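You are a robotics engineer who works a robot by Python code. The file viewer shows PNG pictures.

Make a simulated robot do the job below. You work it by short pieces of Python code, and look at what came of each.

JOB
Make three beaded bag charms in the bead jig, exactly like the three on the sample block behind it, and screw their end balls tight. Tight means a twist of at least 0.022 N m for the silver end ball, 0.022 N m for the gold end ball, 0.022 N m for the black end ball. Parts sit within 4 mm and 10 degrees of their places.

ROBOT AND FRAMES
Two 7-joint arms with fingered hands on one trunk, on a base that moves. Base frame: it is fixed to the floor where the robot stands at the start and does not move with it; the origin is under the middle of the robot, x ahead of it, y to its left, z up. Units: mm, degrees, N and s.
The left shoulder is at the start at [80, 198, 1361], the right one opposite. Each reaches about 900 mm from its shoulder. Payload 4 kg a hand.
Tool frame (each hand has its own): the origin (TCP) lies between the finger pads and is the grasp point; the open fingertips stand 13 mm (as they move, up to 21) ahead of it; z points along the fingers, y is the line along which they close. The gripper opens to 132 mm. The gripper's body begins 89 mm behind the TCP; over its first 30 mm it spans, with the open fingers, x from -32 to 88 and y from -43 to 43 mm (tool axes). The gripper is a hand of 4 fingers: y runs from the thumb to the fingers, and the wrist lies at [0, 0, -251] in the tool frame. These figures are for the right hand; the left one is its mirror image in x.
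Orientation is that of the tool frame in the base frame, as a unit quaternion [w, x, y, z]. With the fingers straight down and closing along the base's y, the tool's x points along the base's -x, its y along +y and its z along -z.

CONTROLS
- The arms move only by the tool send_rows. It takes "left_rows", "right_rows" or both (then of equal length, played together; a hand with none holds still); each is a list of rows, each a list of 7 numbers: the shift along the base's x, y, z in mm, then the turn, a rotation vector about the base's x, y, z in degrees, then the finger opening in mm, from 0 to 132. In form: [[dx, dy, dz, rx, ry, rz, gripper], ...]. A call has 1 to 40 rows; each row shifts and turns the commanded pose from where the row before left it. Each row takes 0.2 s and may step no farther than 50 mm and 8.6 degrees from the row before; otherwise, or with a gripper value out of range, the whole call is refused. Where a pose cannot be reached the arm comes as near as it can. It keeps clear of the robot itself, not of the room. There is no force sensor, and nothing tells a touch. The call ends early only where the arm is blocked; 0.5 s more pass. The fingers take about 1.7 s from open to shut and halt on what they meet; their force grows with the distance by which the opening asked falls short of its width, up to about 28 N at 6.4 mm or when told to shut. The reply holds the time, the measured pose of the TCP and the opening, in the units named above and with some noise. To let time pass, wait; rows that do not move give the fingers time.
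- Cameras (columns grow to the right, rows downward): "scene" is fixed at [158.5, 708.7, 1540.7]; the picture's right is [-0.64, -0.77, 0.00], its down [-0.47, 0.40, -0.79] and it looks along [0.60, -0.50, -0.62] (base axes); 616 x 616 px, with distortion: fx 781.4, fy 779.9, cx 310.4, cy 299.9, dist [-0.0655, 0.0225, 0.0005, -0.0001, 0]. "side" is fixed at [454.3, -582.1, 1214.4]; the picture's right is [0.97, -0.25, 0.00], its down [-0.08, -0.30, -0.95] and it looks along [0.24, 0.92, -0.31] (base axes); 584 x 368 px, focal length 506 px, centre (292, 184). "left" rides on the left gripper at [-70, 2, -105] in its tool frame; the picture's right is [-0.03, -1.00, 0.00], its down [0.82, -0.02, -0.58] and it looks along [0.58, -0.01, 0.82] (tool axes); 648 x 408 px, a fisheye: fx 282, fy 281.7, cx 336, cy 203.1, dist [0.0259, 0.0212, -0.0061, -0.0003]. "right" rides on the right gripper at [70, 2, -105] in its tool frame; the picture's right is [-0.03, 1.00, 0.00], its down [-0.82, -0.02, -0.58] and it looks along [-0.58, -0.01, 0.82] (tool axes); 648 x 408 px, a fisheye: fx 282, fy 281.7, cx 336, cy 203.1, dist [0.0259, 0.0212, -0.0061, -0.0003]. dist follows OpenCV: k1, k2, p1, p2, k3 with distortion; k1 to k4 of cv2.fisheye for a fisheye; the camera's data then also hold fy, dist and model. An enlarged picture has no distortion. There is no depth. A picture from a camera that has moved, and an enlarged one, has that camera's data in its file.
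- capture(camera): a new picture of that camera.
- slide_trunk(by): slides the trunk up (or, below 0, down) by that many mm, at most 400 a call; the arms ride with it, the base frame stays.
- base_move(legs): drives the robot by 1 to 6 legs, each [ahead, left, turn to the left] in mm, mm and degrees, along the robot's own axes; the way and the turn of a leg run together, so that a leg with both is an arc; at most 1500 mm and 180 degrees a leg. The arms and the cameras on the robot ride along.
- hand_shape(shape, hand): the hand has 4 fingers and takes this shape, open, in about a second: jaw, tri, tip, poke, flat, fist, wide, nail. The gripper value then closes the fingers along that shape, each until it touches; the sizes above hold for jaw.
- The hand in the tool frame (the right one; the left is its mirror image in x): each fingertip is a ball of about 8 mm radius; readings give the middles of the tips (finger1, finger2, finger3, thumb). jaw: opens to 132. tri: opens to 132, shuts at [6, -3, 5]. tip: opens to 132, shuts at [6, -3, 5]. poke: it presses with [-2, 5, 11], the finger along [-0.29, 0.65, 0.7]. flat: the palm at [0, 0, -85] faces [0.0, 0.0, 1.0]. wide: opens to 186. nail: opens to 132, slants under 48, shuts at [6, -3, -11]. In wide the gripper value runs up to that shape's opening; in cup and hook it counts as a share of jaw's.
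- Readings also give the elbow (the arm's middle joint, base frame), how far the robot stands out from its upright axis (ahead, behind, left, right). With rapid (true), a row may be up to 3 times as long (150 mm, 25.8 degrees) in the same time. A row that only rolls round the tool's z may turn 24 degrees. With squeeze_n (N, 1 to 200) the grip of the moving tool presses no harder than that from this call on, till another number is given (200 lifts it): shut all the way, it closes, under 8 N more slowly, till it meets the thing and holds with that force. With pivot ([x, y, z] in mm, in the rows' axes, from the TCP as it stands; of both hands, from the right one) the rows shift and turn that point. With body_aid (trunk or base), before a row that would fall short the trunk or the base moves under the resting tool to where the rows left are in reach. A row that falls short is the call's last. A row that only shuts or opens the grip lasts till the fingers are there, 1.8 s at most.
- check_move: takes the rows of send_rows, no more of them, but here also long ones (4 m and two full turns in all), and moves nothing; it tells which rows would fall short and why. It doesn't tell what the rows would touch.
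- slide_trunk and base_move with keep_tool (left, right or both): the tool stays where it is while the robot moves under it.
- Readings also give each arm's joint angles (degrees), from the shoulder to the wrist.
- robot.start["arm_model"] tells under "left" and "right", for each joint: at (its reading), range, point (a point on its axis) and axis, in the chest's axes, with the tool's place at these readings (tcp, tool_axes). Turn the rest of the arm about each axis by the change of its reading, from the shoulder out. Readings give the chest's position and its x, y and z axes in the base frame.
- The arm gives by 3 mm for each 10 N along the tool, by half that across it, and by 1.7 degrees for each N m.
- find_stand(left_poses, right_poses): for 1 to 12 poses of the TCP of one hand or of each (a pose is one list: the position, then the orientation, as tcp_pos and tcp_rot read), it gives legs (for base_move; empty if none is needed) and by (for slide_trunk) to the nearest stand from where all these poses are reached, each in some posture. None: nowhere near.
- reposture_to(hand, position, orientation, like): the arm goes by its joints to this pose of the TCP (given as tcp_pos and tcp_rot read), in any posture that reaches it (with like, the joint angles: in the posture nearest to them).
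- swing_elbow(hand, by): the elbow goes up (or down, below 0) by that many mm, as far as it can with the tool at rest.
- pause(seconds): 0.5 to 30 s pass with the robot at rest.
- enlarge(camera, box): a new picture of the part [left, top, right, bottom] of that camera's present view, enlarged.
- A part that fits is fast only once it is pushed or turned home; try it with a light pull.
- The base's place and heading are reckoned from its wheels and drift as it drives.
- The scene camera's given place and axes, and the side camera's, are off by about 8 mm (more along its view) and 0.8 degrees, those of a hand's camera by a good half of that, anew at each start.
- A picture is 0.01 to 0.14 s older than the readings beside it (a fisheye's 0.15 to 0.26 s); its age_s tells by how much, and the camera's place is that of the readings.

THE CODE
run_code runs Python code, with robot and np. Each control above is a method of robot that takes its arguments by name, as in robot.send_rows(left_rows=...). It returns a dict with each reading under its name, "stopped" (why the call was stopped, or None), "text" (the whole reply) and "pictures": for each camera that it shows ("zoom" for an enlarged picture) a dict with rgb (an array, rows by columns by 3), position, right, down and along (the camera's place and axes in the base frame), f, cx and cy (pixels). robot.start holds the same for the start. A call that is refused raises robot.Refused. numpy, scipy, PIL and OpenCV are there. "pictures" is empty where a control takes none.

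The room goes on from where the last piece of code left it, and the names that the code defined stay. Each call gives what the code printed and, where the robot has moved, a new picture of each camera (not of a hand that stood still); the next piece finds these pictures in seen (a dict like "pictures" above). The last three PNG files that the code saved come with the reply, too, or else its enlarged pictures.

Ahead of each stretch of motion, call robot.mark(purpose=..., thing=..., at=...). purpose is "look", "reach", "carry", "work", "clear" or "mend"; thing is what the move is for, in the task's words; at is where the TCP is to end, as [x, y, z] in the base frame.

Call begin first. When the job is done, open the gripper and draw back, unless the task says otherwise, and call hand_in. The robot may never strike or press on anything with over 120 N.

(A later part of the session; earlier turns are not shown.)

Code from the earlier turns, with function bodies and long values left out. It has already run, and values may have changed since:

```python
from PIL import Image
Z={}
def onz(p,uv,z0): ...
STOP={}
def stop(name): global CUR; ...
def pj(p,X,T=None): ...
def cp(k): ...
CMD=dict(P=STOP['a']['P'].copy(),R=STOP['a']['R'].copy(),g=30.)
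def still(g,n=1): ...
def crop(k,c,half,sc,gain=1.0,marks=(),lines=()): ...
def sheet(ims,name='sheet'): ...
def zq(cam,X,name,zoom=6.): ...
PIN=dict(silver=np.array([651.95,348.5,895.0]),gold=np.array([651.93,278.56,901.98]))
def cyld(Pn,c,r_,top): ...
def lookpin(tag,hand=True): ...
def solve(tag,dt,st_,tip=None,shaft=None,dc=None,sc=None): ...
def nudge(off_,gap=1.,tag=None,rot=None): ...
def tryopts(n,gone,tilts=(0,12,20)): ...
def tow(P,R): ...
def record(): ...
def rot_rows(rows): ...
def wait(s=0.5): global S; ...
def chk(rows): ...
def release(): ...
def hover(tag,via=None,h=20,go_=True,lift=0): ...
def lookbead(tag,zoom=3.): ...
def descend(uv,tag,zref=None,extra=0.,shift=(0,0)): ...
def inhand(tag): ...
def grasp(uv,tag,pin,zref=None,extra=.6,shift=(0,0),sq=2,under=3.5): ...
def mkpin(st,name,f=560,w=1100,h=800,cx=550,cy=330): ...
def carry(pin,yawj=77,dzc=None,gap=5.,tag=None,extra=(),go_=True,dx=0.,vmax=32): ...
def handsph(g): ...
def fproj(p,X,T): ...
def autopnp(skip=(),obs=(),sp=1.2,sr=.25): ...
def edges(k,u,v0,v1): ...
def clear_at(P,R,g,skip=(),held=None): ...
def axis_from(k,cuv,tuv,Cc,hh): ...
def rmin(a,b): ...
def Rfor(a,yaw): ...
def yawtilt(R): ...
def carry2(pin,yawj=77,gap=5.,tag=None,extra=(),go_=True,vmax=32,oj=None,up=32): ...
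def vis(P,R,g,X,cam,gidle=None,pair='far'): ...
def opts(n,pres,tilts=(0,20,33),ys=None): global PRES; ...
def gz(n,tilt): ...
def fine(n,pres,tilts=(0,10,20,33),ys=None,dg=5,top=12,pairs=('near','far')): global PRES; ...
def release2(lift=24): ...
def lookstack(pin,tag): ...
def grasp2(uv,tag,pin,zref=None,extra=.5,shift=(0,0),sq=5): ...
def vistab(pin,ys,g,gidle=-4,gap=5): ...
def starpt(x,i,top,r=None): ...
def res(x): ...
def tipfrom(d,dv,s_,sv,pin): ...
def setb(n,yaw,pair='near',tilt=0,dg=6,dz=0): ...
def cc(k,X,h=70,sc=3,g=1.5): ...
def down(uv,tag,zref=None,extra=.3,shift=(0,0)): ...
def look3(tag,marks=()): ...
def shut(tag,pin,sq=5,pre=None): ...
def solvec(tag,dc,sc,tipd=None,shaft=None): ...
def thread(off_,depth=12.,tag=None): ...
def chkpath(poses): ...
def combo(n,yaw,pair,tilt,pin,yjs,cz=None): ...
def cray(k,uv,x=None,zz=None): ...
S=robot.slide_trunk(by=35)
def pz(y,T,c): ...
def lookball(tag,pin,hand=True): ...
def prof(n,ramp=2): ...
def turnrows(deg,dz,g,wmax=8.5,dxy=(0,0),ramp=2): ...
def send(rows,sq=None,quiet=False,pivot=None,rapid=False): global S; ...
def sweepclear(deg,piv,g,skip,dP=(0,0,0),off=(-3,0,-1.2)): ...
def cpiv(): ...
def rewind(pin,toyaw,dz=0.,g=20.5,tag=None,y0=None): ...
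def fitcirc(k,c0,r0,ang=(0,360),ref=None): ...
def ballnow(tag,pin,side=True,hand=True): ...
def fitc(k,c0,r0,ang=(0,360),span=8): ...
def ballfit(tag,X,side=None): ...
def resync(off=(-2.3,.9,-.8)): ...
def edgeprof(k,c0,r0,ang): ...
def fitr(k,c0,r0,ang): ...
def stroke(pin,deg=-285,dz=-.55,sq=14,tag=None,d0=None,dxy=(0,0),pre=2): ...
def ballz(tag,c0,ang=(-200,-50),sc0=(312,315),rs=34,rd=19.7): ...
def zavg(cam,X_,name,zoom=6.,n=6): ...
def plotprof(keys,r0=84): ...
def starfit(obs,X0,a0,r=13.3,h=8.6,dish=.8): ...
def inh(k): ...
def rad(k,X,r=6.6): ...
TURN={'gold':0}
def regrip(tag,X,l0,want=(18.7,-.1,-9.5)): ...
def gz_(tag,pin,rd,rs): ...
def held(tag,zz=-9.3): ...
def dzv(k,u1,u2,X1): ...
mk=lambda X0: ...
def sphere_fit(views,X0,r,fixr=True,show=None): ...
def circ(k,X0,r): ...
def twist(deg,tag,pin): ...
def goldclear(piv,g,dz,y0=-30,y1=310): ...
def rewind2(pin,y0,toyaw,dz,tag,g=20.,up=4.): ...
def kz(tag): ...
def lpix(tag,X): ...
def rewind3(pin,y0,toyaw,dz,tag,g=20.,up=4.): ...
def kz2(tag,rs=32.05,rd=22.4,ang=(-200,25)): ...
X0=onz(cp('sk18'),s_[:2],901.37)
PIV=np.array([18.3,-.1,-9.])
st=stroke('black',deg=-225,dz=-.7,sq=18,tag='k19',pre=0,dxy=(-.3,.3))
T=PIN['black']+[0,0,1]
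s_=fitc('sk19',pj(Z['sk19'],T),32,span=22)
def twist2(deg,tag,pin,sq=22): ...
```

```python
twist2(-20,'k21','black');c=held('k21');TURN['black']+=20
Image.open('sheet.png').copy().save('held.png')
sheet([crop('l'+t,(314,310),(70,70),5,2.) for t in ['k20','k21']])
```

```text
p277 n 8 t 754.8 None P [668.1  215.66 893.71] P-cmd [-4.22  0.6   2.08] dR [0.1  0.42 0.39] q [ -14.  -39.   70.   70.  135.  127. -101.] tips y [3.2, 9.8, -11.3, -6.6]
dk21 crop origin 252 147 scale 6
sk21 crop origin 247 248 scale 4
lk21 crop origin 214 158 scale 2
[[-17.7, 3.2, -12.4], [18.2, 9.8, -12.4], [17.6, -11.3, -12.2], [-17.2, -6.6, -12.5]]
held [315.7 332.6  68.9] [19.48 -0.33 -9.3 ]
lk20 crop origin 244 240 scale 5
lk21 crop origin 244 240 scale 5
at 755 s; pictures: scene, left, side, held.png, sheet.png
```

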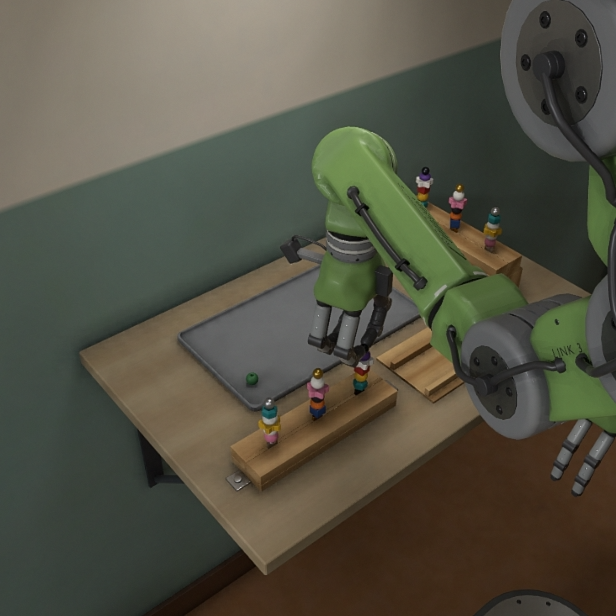

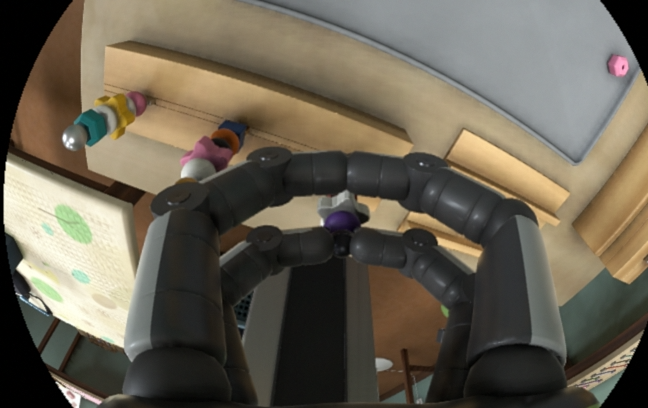

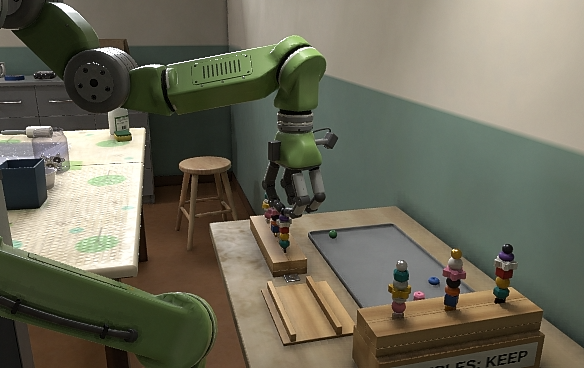

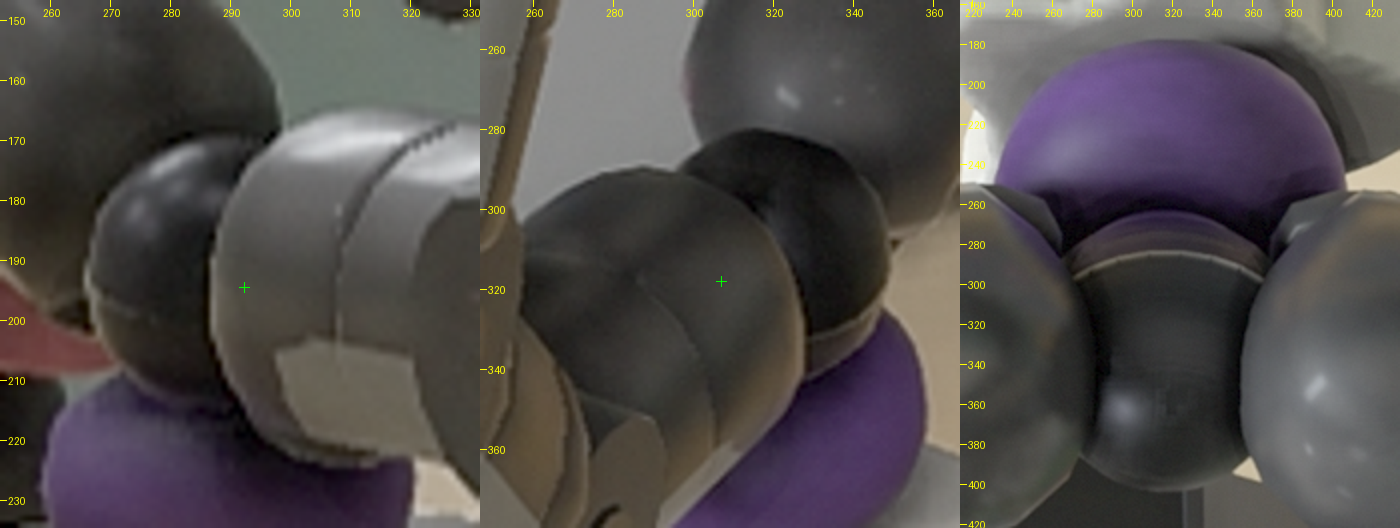

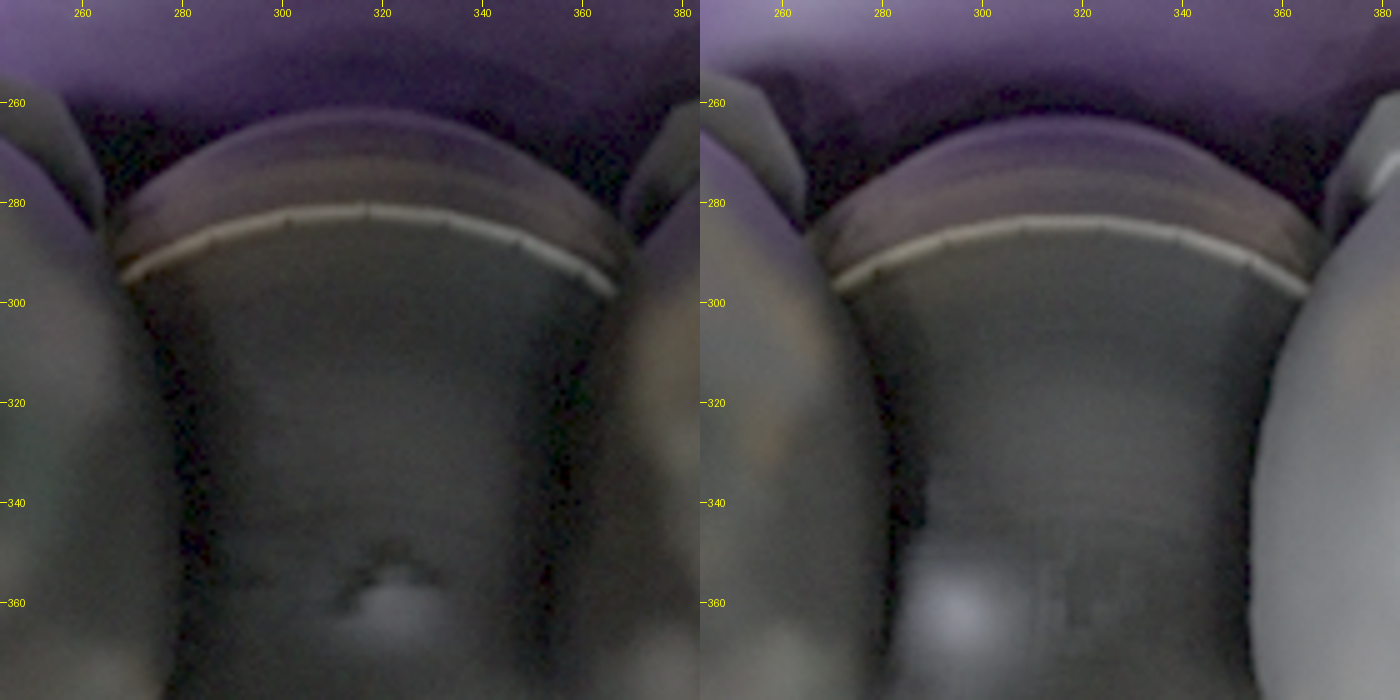

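```python
twist2(-10,'k22','black');c=held('k22');TURN['black']+=10
Image.open('sheet.png').copy().save('held.png')
sheet([crop('l'+t,(314,310),(70,70),5,2.) for t in ['k21','k22']])
```

```text
p278 n 6 t 756.1 None P [669.62 213.09 893.19] P-cmd [-3.55  1.09  1.56] dR [0.17 0.29 0.59] q [ -15.  -40.   71.   69.  135.  126. -110.] tips y [3.2, 9.8, -11.3, -6.6]
dk22 crop origin 252 147 scale 6
sk22 crop origin 247 248 scale 4
lk22 crop origin 214 158 scale 2
[[-17.7, 3.2, -12.4], [18.2, 9.8, -12.4], [17.6, -11.3, -12.2], [-17.2, -6.6, -12.5]]
held [315.  340.9  69.7] [20.56 -0.29 -9.3 ]
lk21 crop origin 244 240 scale 5
lk22 crop origin 244 240 scale 5
at 756 s; pictures: scene, left, side, held.png, sheet.png
```

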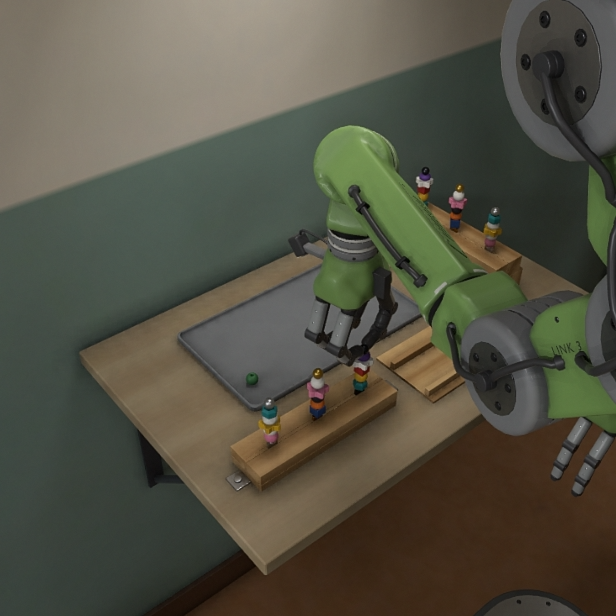

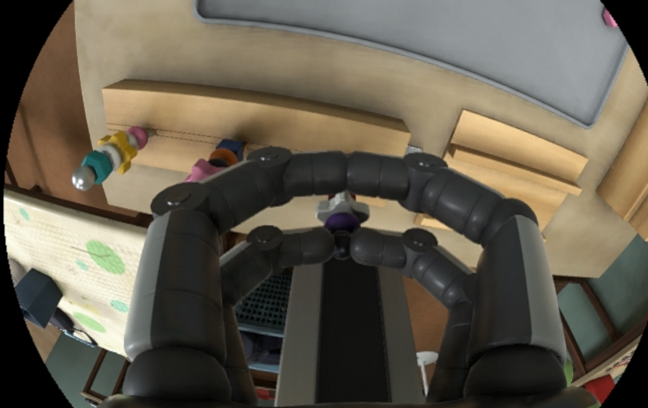

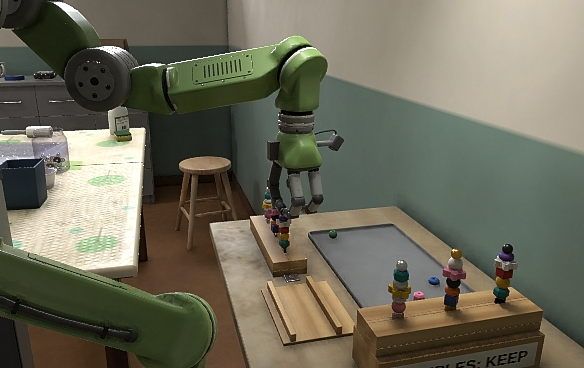

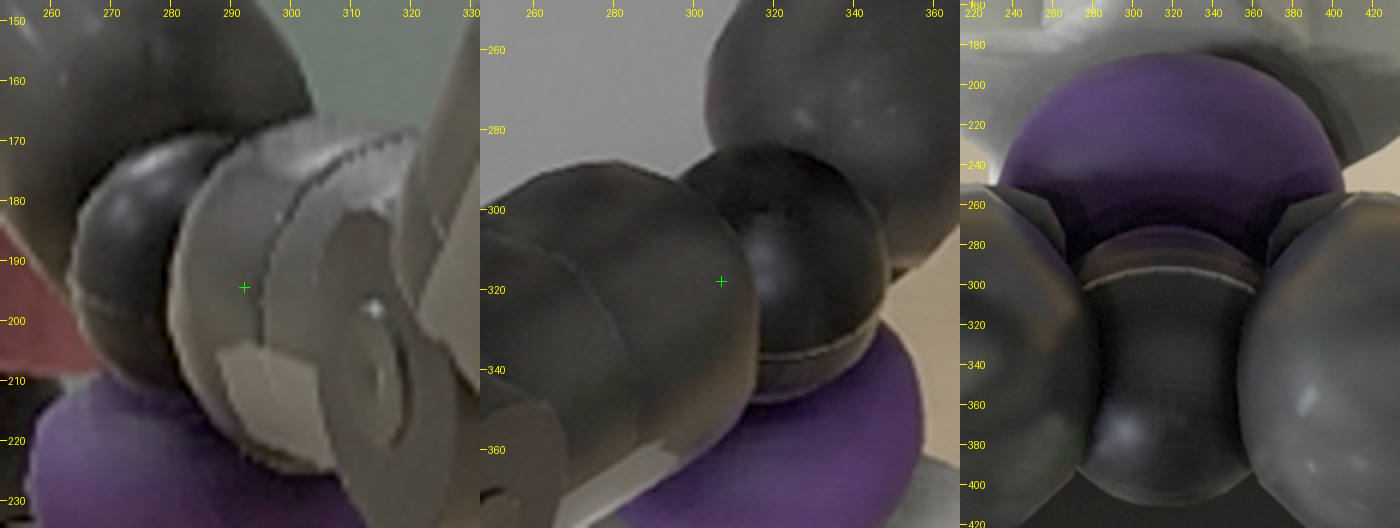

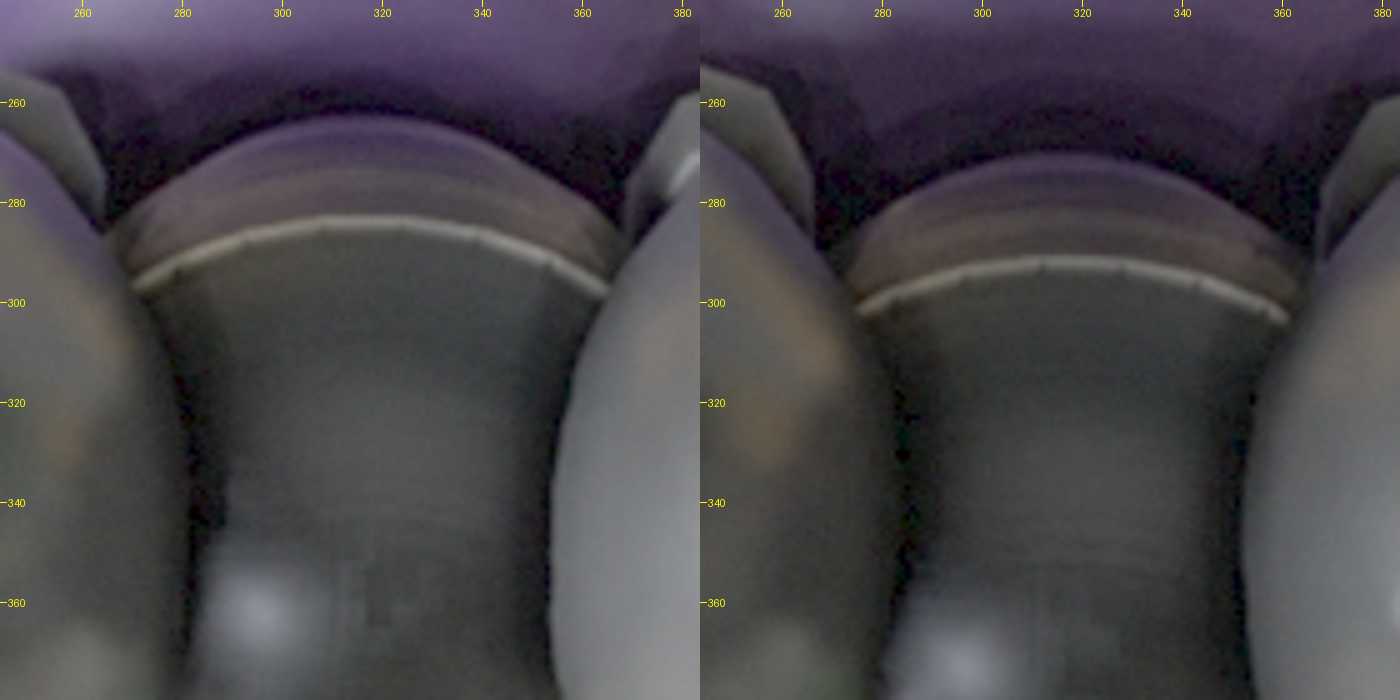

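```python
g=24.
zs=[2,5,9,13,17,20,22,22,20,16,10,4]
xs=[0,0,0,0,-1,-3,-5,-7,-8,-8,-6,-2]
rows=[[x,0,z,0,0,0,g] for x,z in zip(xs,zs)]
for r_,gg in zip(rows[5:],(28,32,36,40,44,48,50)): r_[6]=gg
print(robot.check_move(left_rows=rot_rows(rows))['text'][:400])
end=STOP[CUR]['P']+np.sum(np.array(rows)[:,:3],0)
robot.mark(purpose='clear',thing='black end ball',at=[float(v) for v in end])
send(still(g,1),sq=200,quiet=True);lookball('k23','black');Image.open('sheet.png').copy().save('held.png')
T=PIN['black']+[0,0,1];s_=fitc('sk23',pj(Z['sk23'],T),32,span=22);X0=onz(cp('sk23'),s_[:2],901.);print('ball',X0,[t[1] for t in S['left_fingertips']])
if np.linalg.norm(X0[:2]-PIN['black'][:2])<4.5:
    send(rows+still(50,2))
    lookball('k24','black',hand=False);X=kz2('k24')
```

```text
left hand would fall short: row 10, 11 (row 10: joint 3, 6 at its end (1 is at the shoulder); short by 5.0 mm and 0.0 degrees; no clear posture reaches the last pose from here; it does with the base -71.0 mm ahead and 71.0 to the left; it does with the tool turned by [-15.0, -3.0, 0.0] degrees about the base axes; with body_aid the robot looks for a place from which the rows are in reach)
left fin
dk23 crop origin 252 147 scale 6
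sk23 crop origin 247 248 scale 4
lk23 crop origin 214 158 scale 2
ball [652.84 208.58 901.  ] [20.6, 19.8, -20.2, -19.5]
p280 n 14 t 759.9 None P [ 636.59  211.76 1036.95] P-cmd [  3.42  -0.24 -14.68] dR [ 0.1  -0.04  0.37] q [ -17.  -55.   94.   78.  106.  164. -137.] tips y [32.1, 32.1, -32.8, -31.8]
clock: 759.9
left_tcp_pos: [638.4, 211.2, 1037.8]
left_tcp_rot: [-0.003, -0.092, 0.996, 0.003]
left_opening: 48.7
left_shape: nail
left_fingertips: [[-18.0, 32.1, -11.3], [18.5, 32.1, -10.9], [18.0, -32.8, -10.6], [-17.8, -31.8, -10.6]]
left_joint angles: [-16.8, -55.2, 94.3, 78.3, 105.9, 163.6, -137.4]
left_elbow: [362.0, 287.6, 1178.5]
left hand out of reach, approached as far as the arm can: ro
dk24 crop origin 252 147 scale 6
sk24 crop origin 247 248 scale 4
k24 [294.1  193.27] [304.05 313.8 ] [652.64 208.5  900.94] [0.2, 0.2] z-tip 0.429
at 760 s; pictures: scene, left, side, held.png, sheet.png
```

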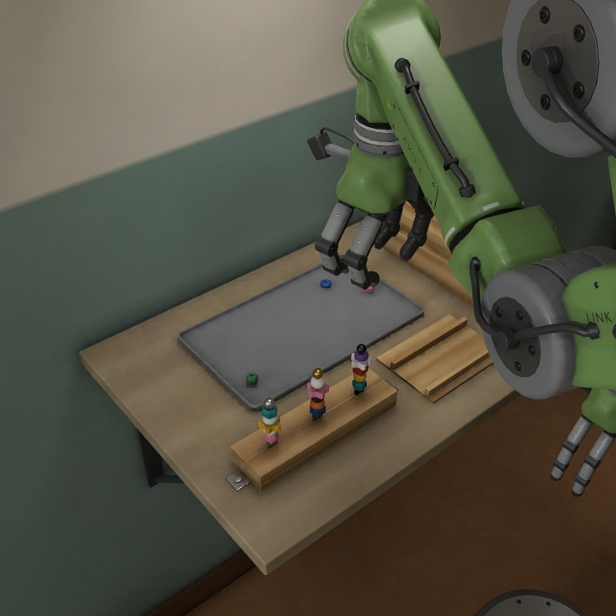

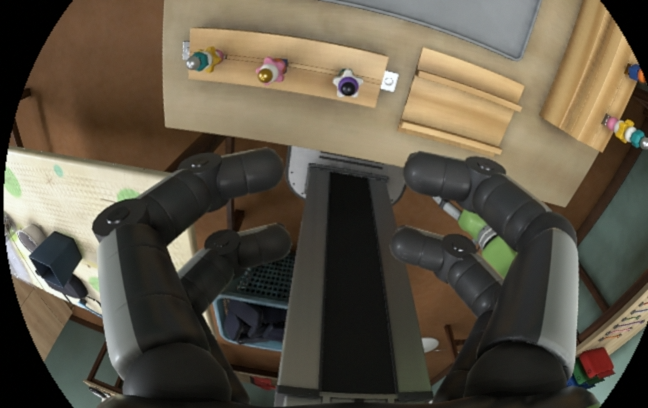

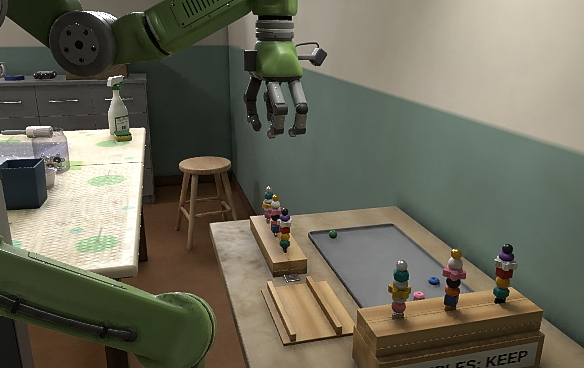

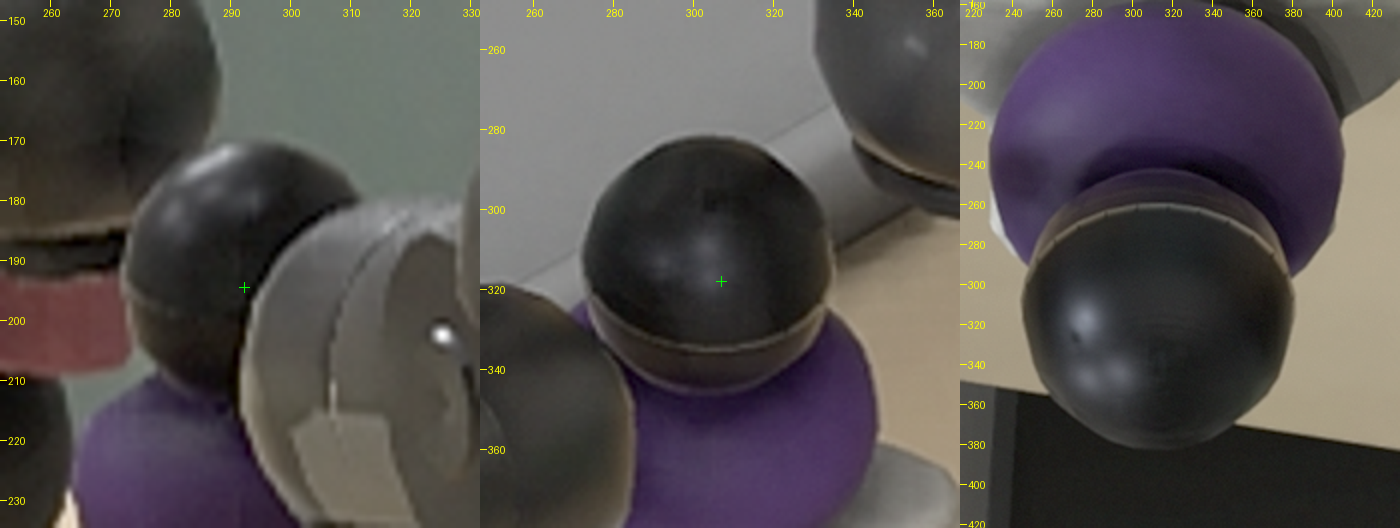

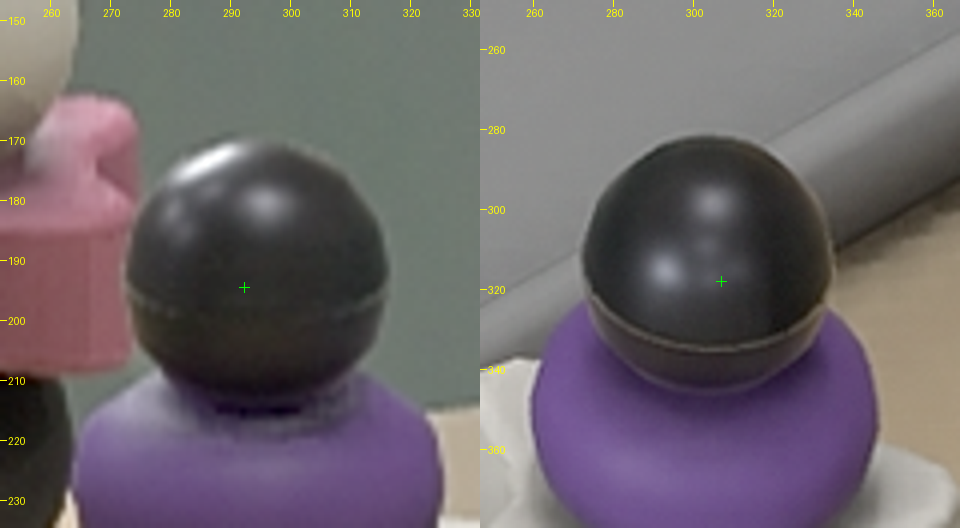

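```python
ims=[]
for nm,T in [('silver',(652,348.4,872)),('gold',(652,278.7,876)),('black',(652,208.4,875))]:
    zq('scene',np.array(T,float),'f'+nm);ims.append(crop('f'+nm,pj(Z['f'+nm],np.array(T,float)),(85,190),2,1.3))
sheet(ims);Image.open('sheet.png').copy().save('made.png')
r=robot.enlarge(camera='side',box=[375,232,535,328]);Image.fromarray(r['pictures']['zoom']['rgb']).resize((1168,701)).save('samples.png')
r=robot.enlarge(camera='side',box=[200,175,360,275]);Image.fromarray(r['pictures']['zoom']['rgb']).resize((1168,730)).save('jig.png')
import os;os.remove('sheet.png')
```

```text
fsilver crop origin 224 118 scale 2
fgold crop origin 223 118 scale 2
fblack crop origin 222 119 scale 2
at 760 s; pictures: made.png, samples.png, jig.png
```

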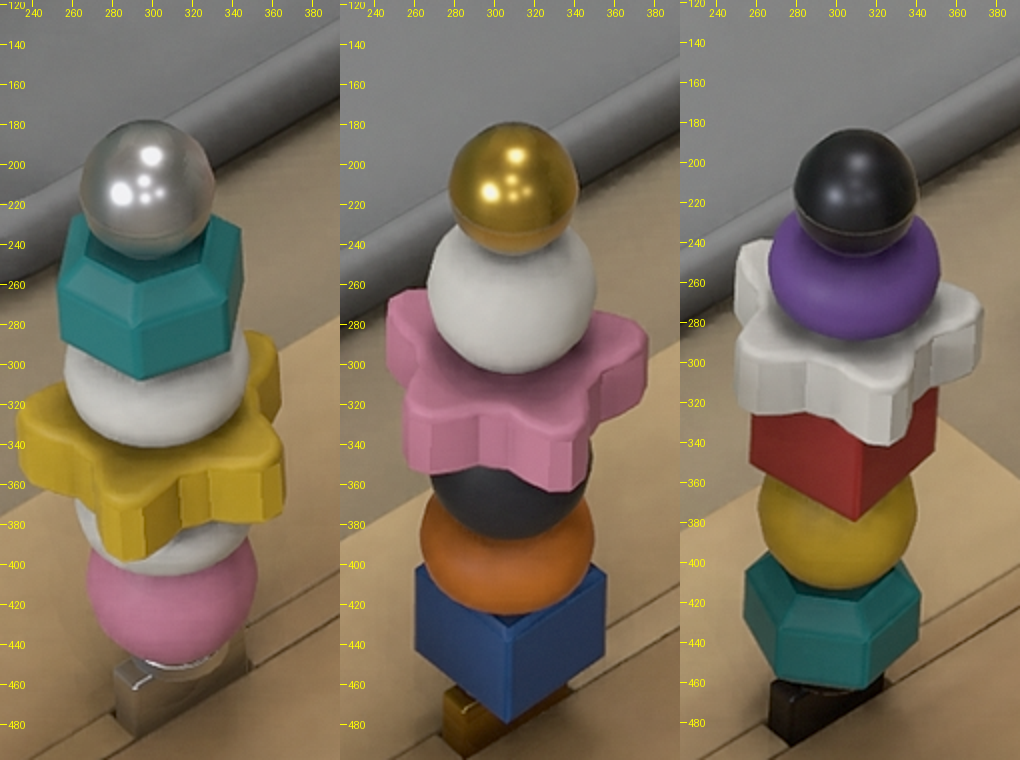

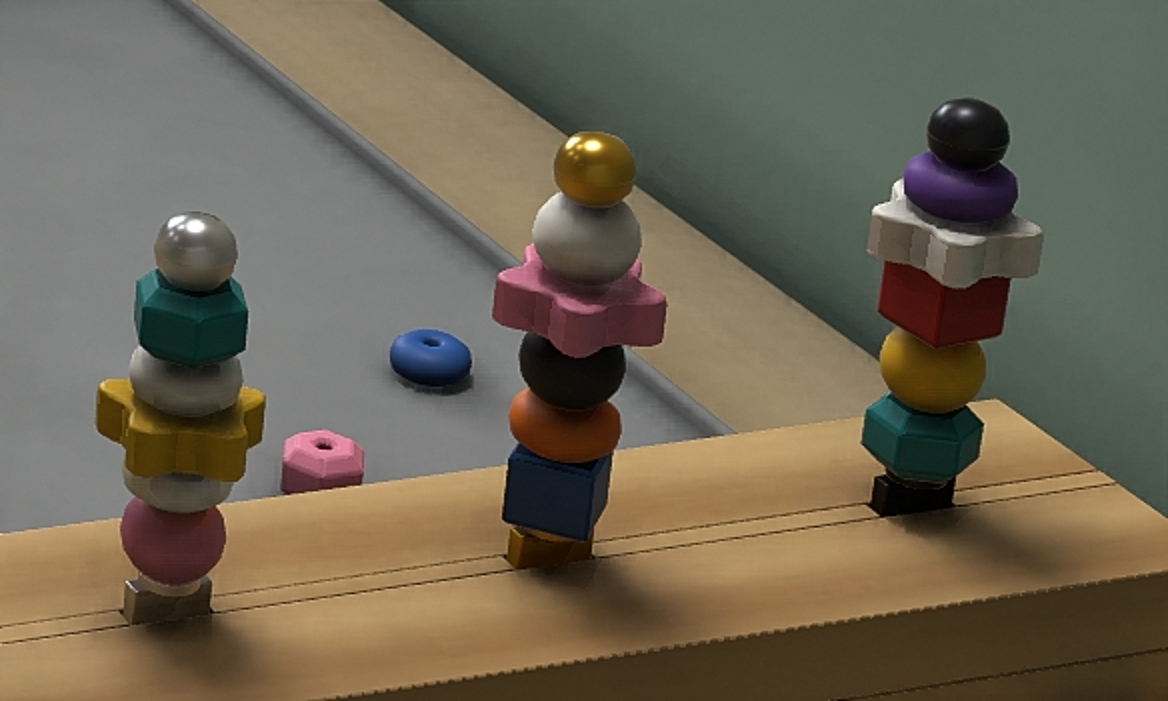

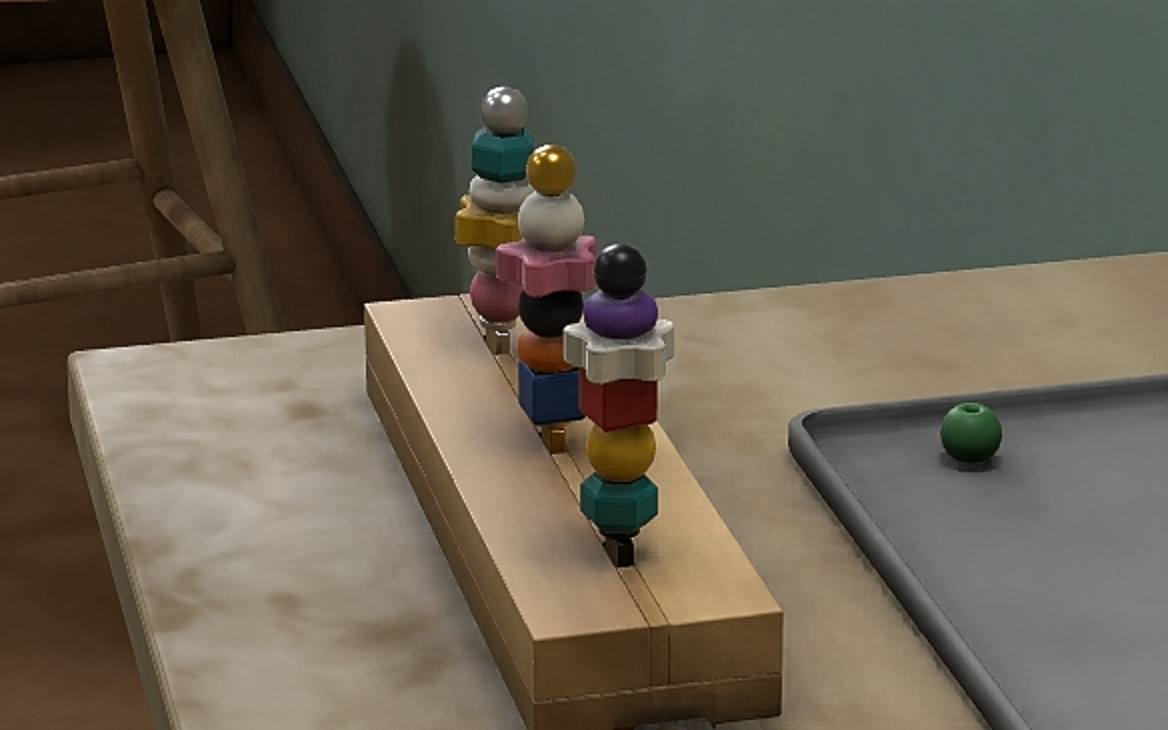

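Request:
hand_in()

```text
Handed in.
```

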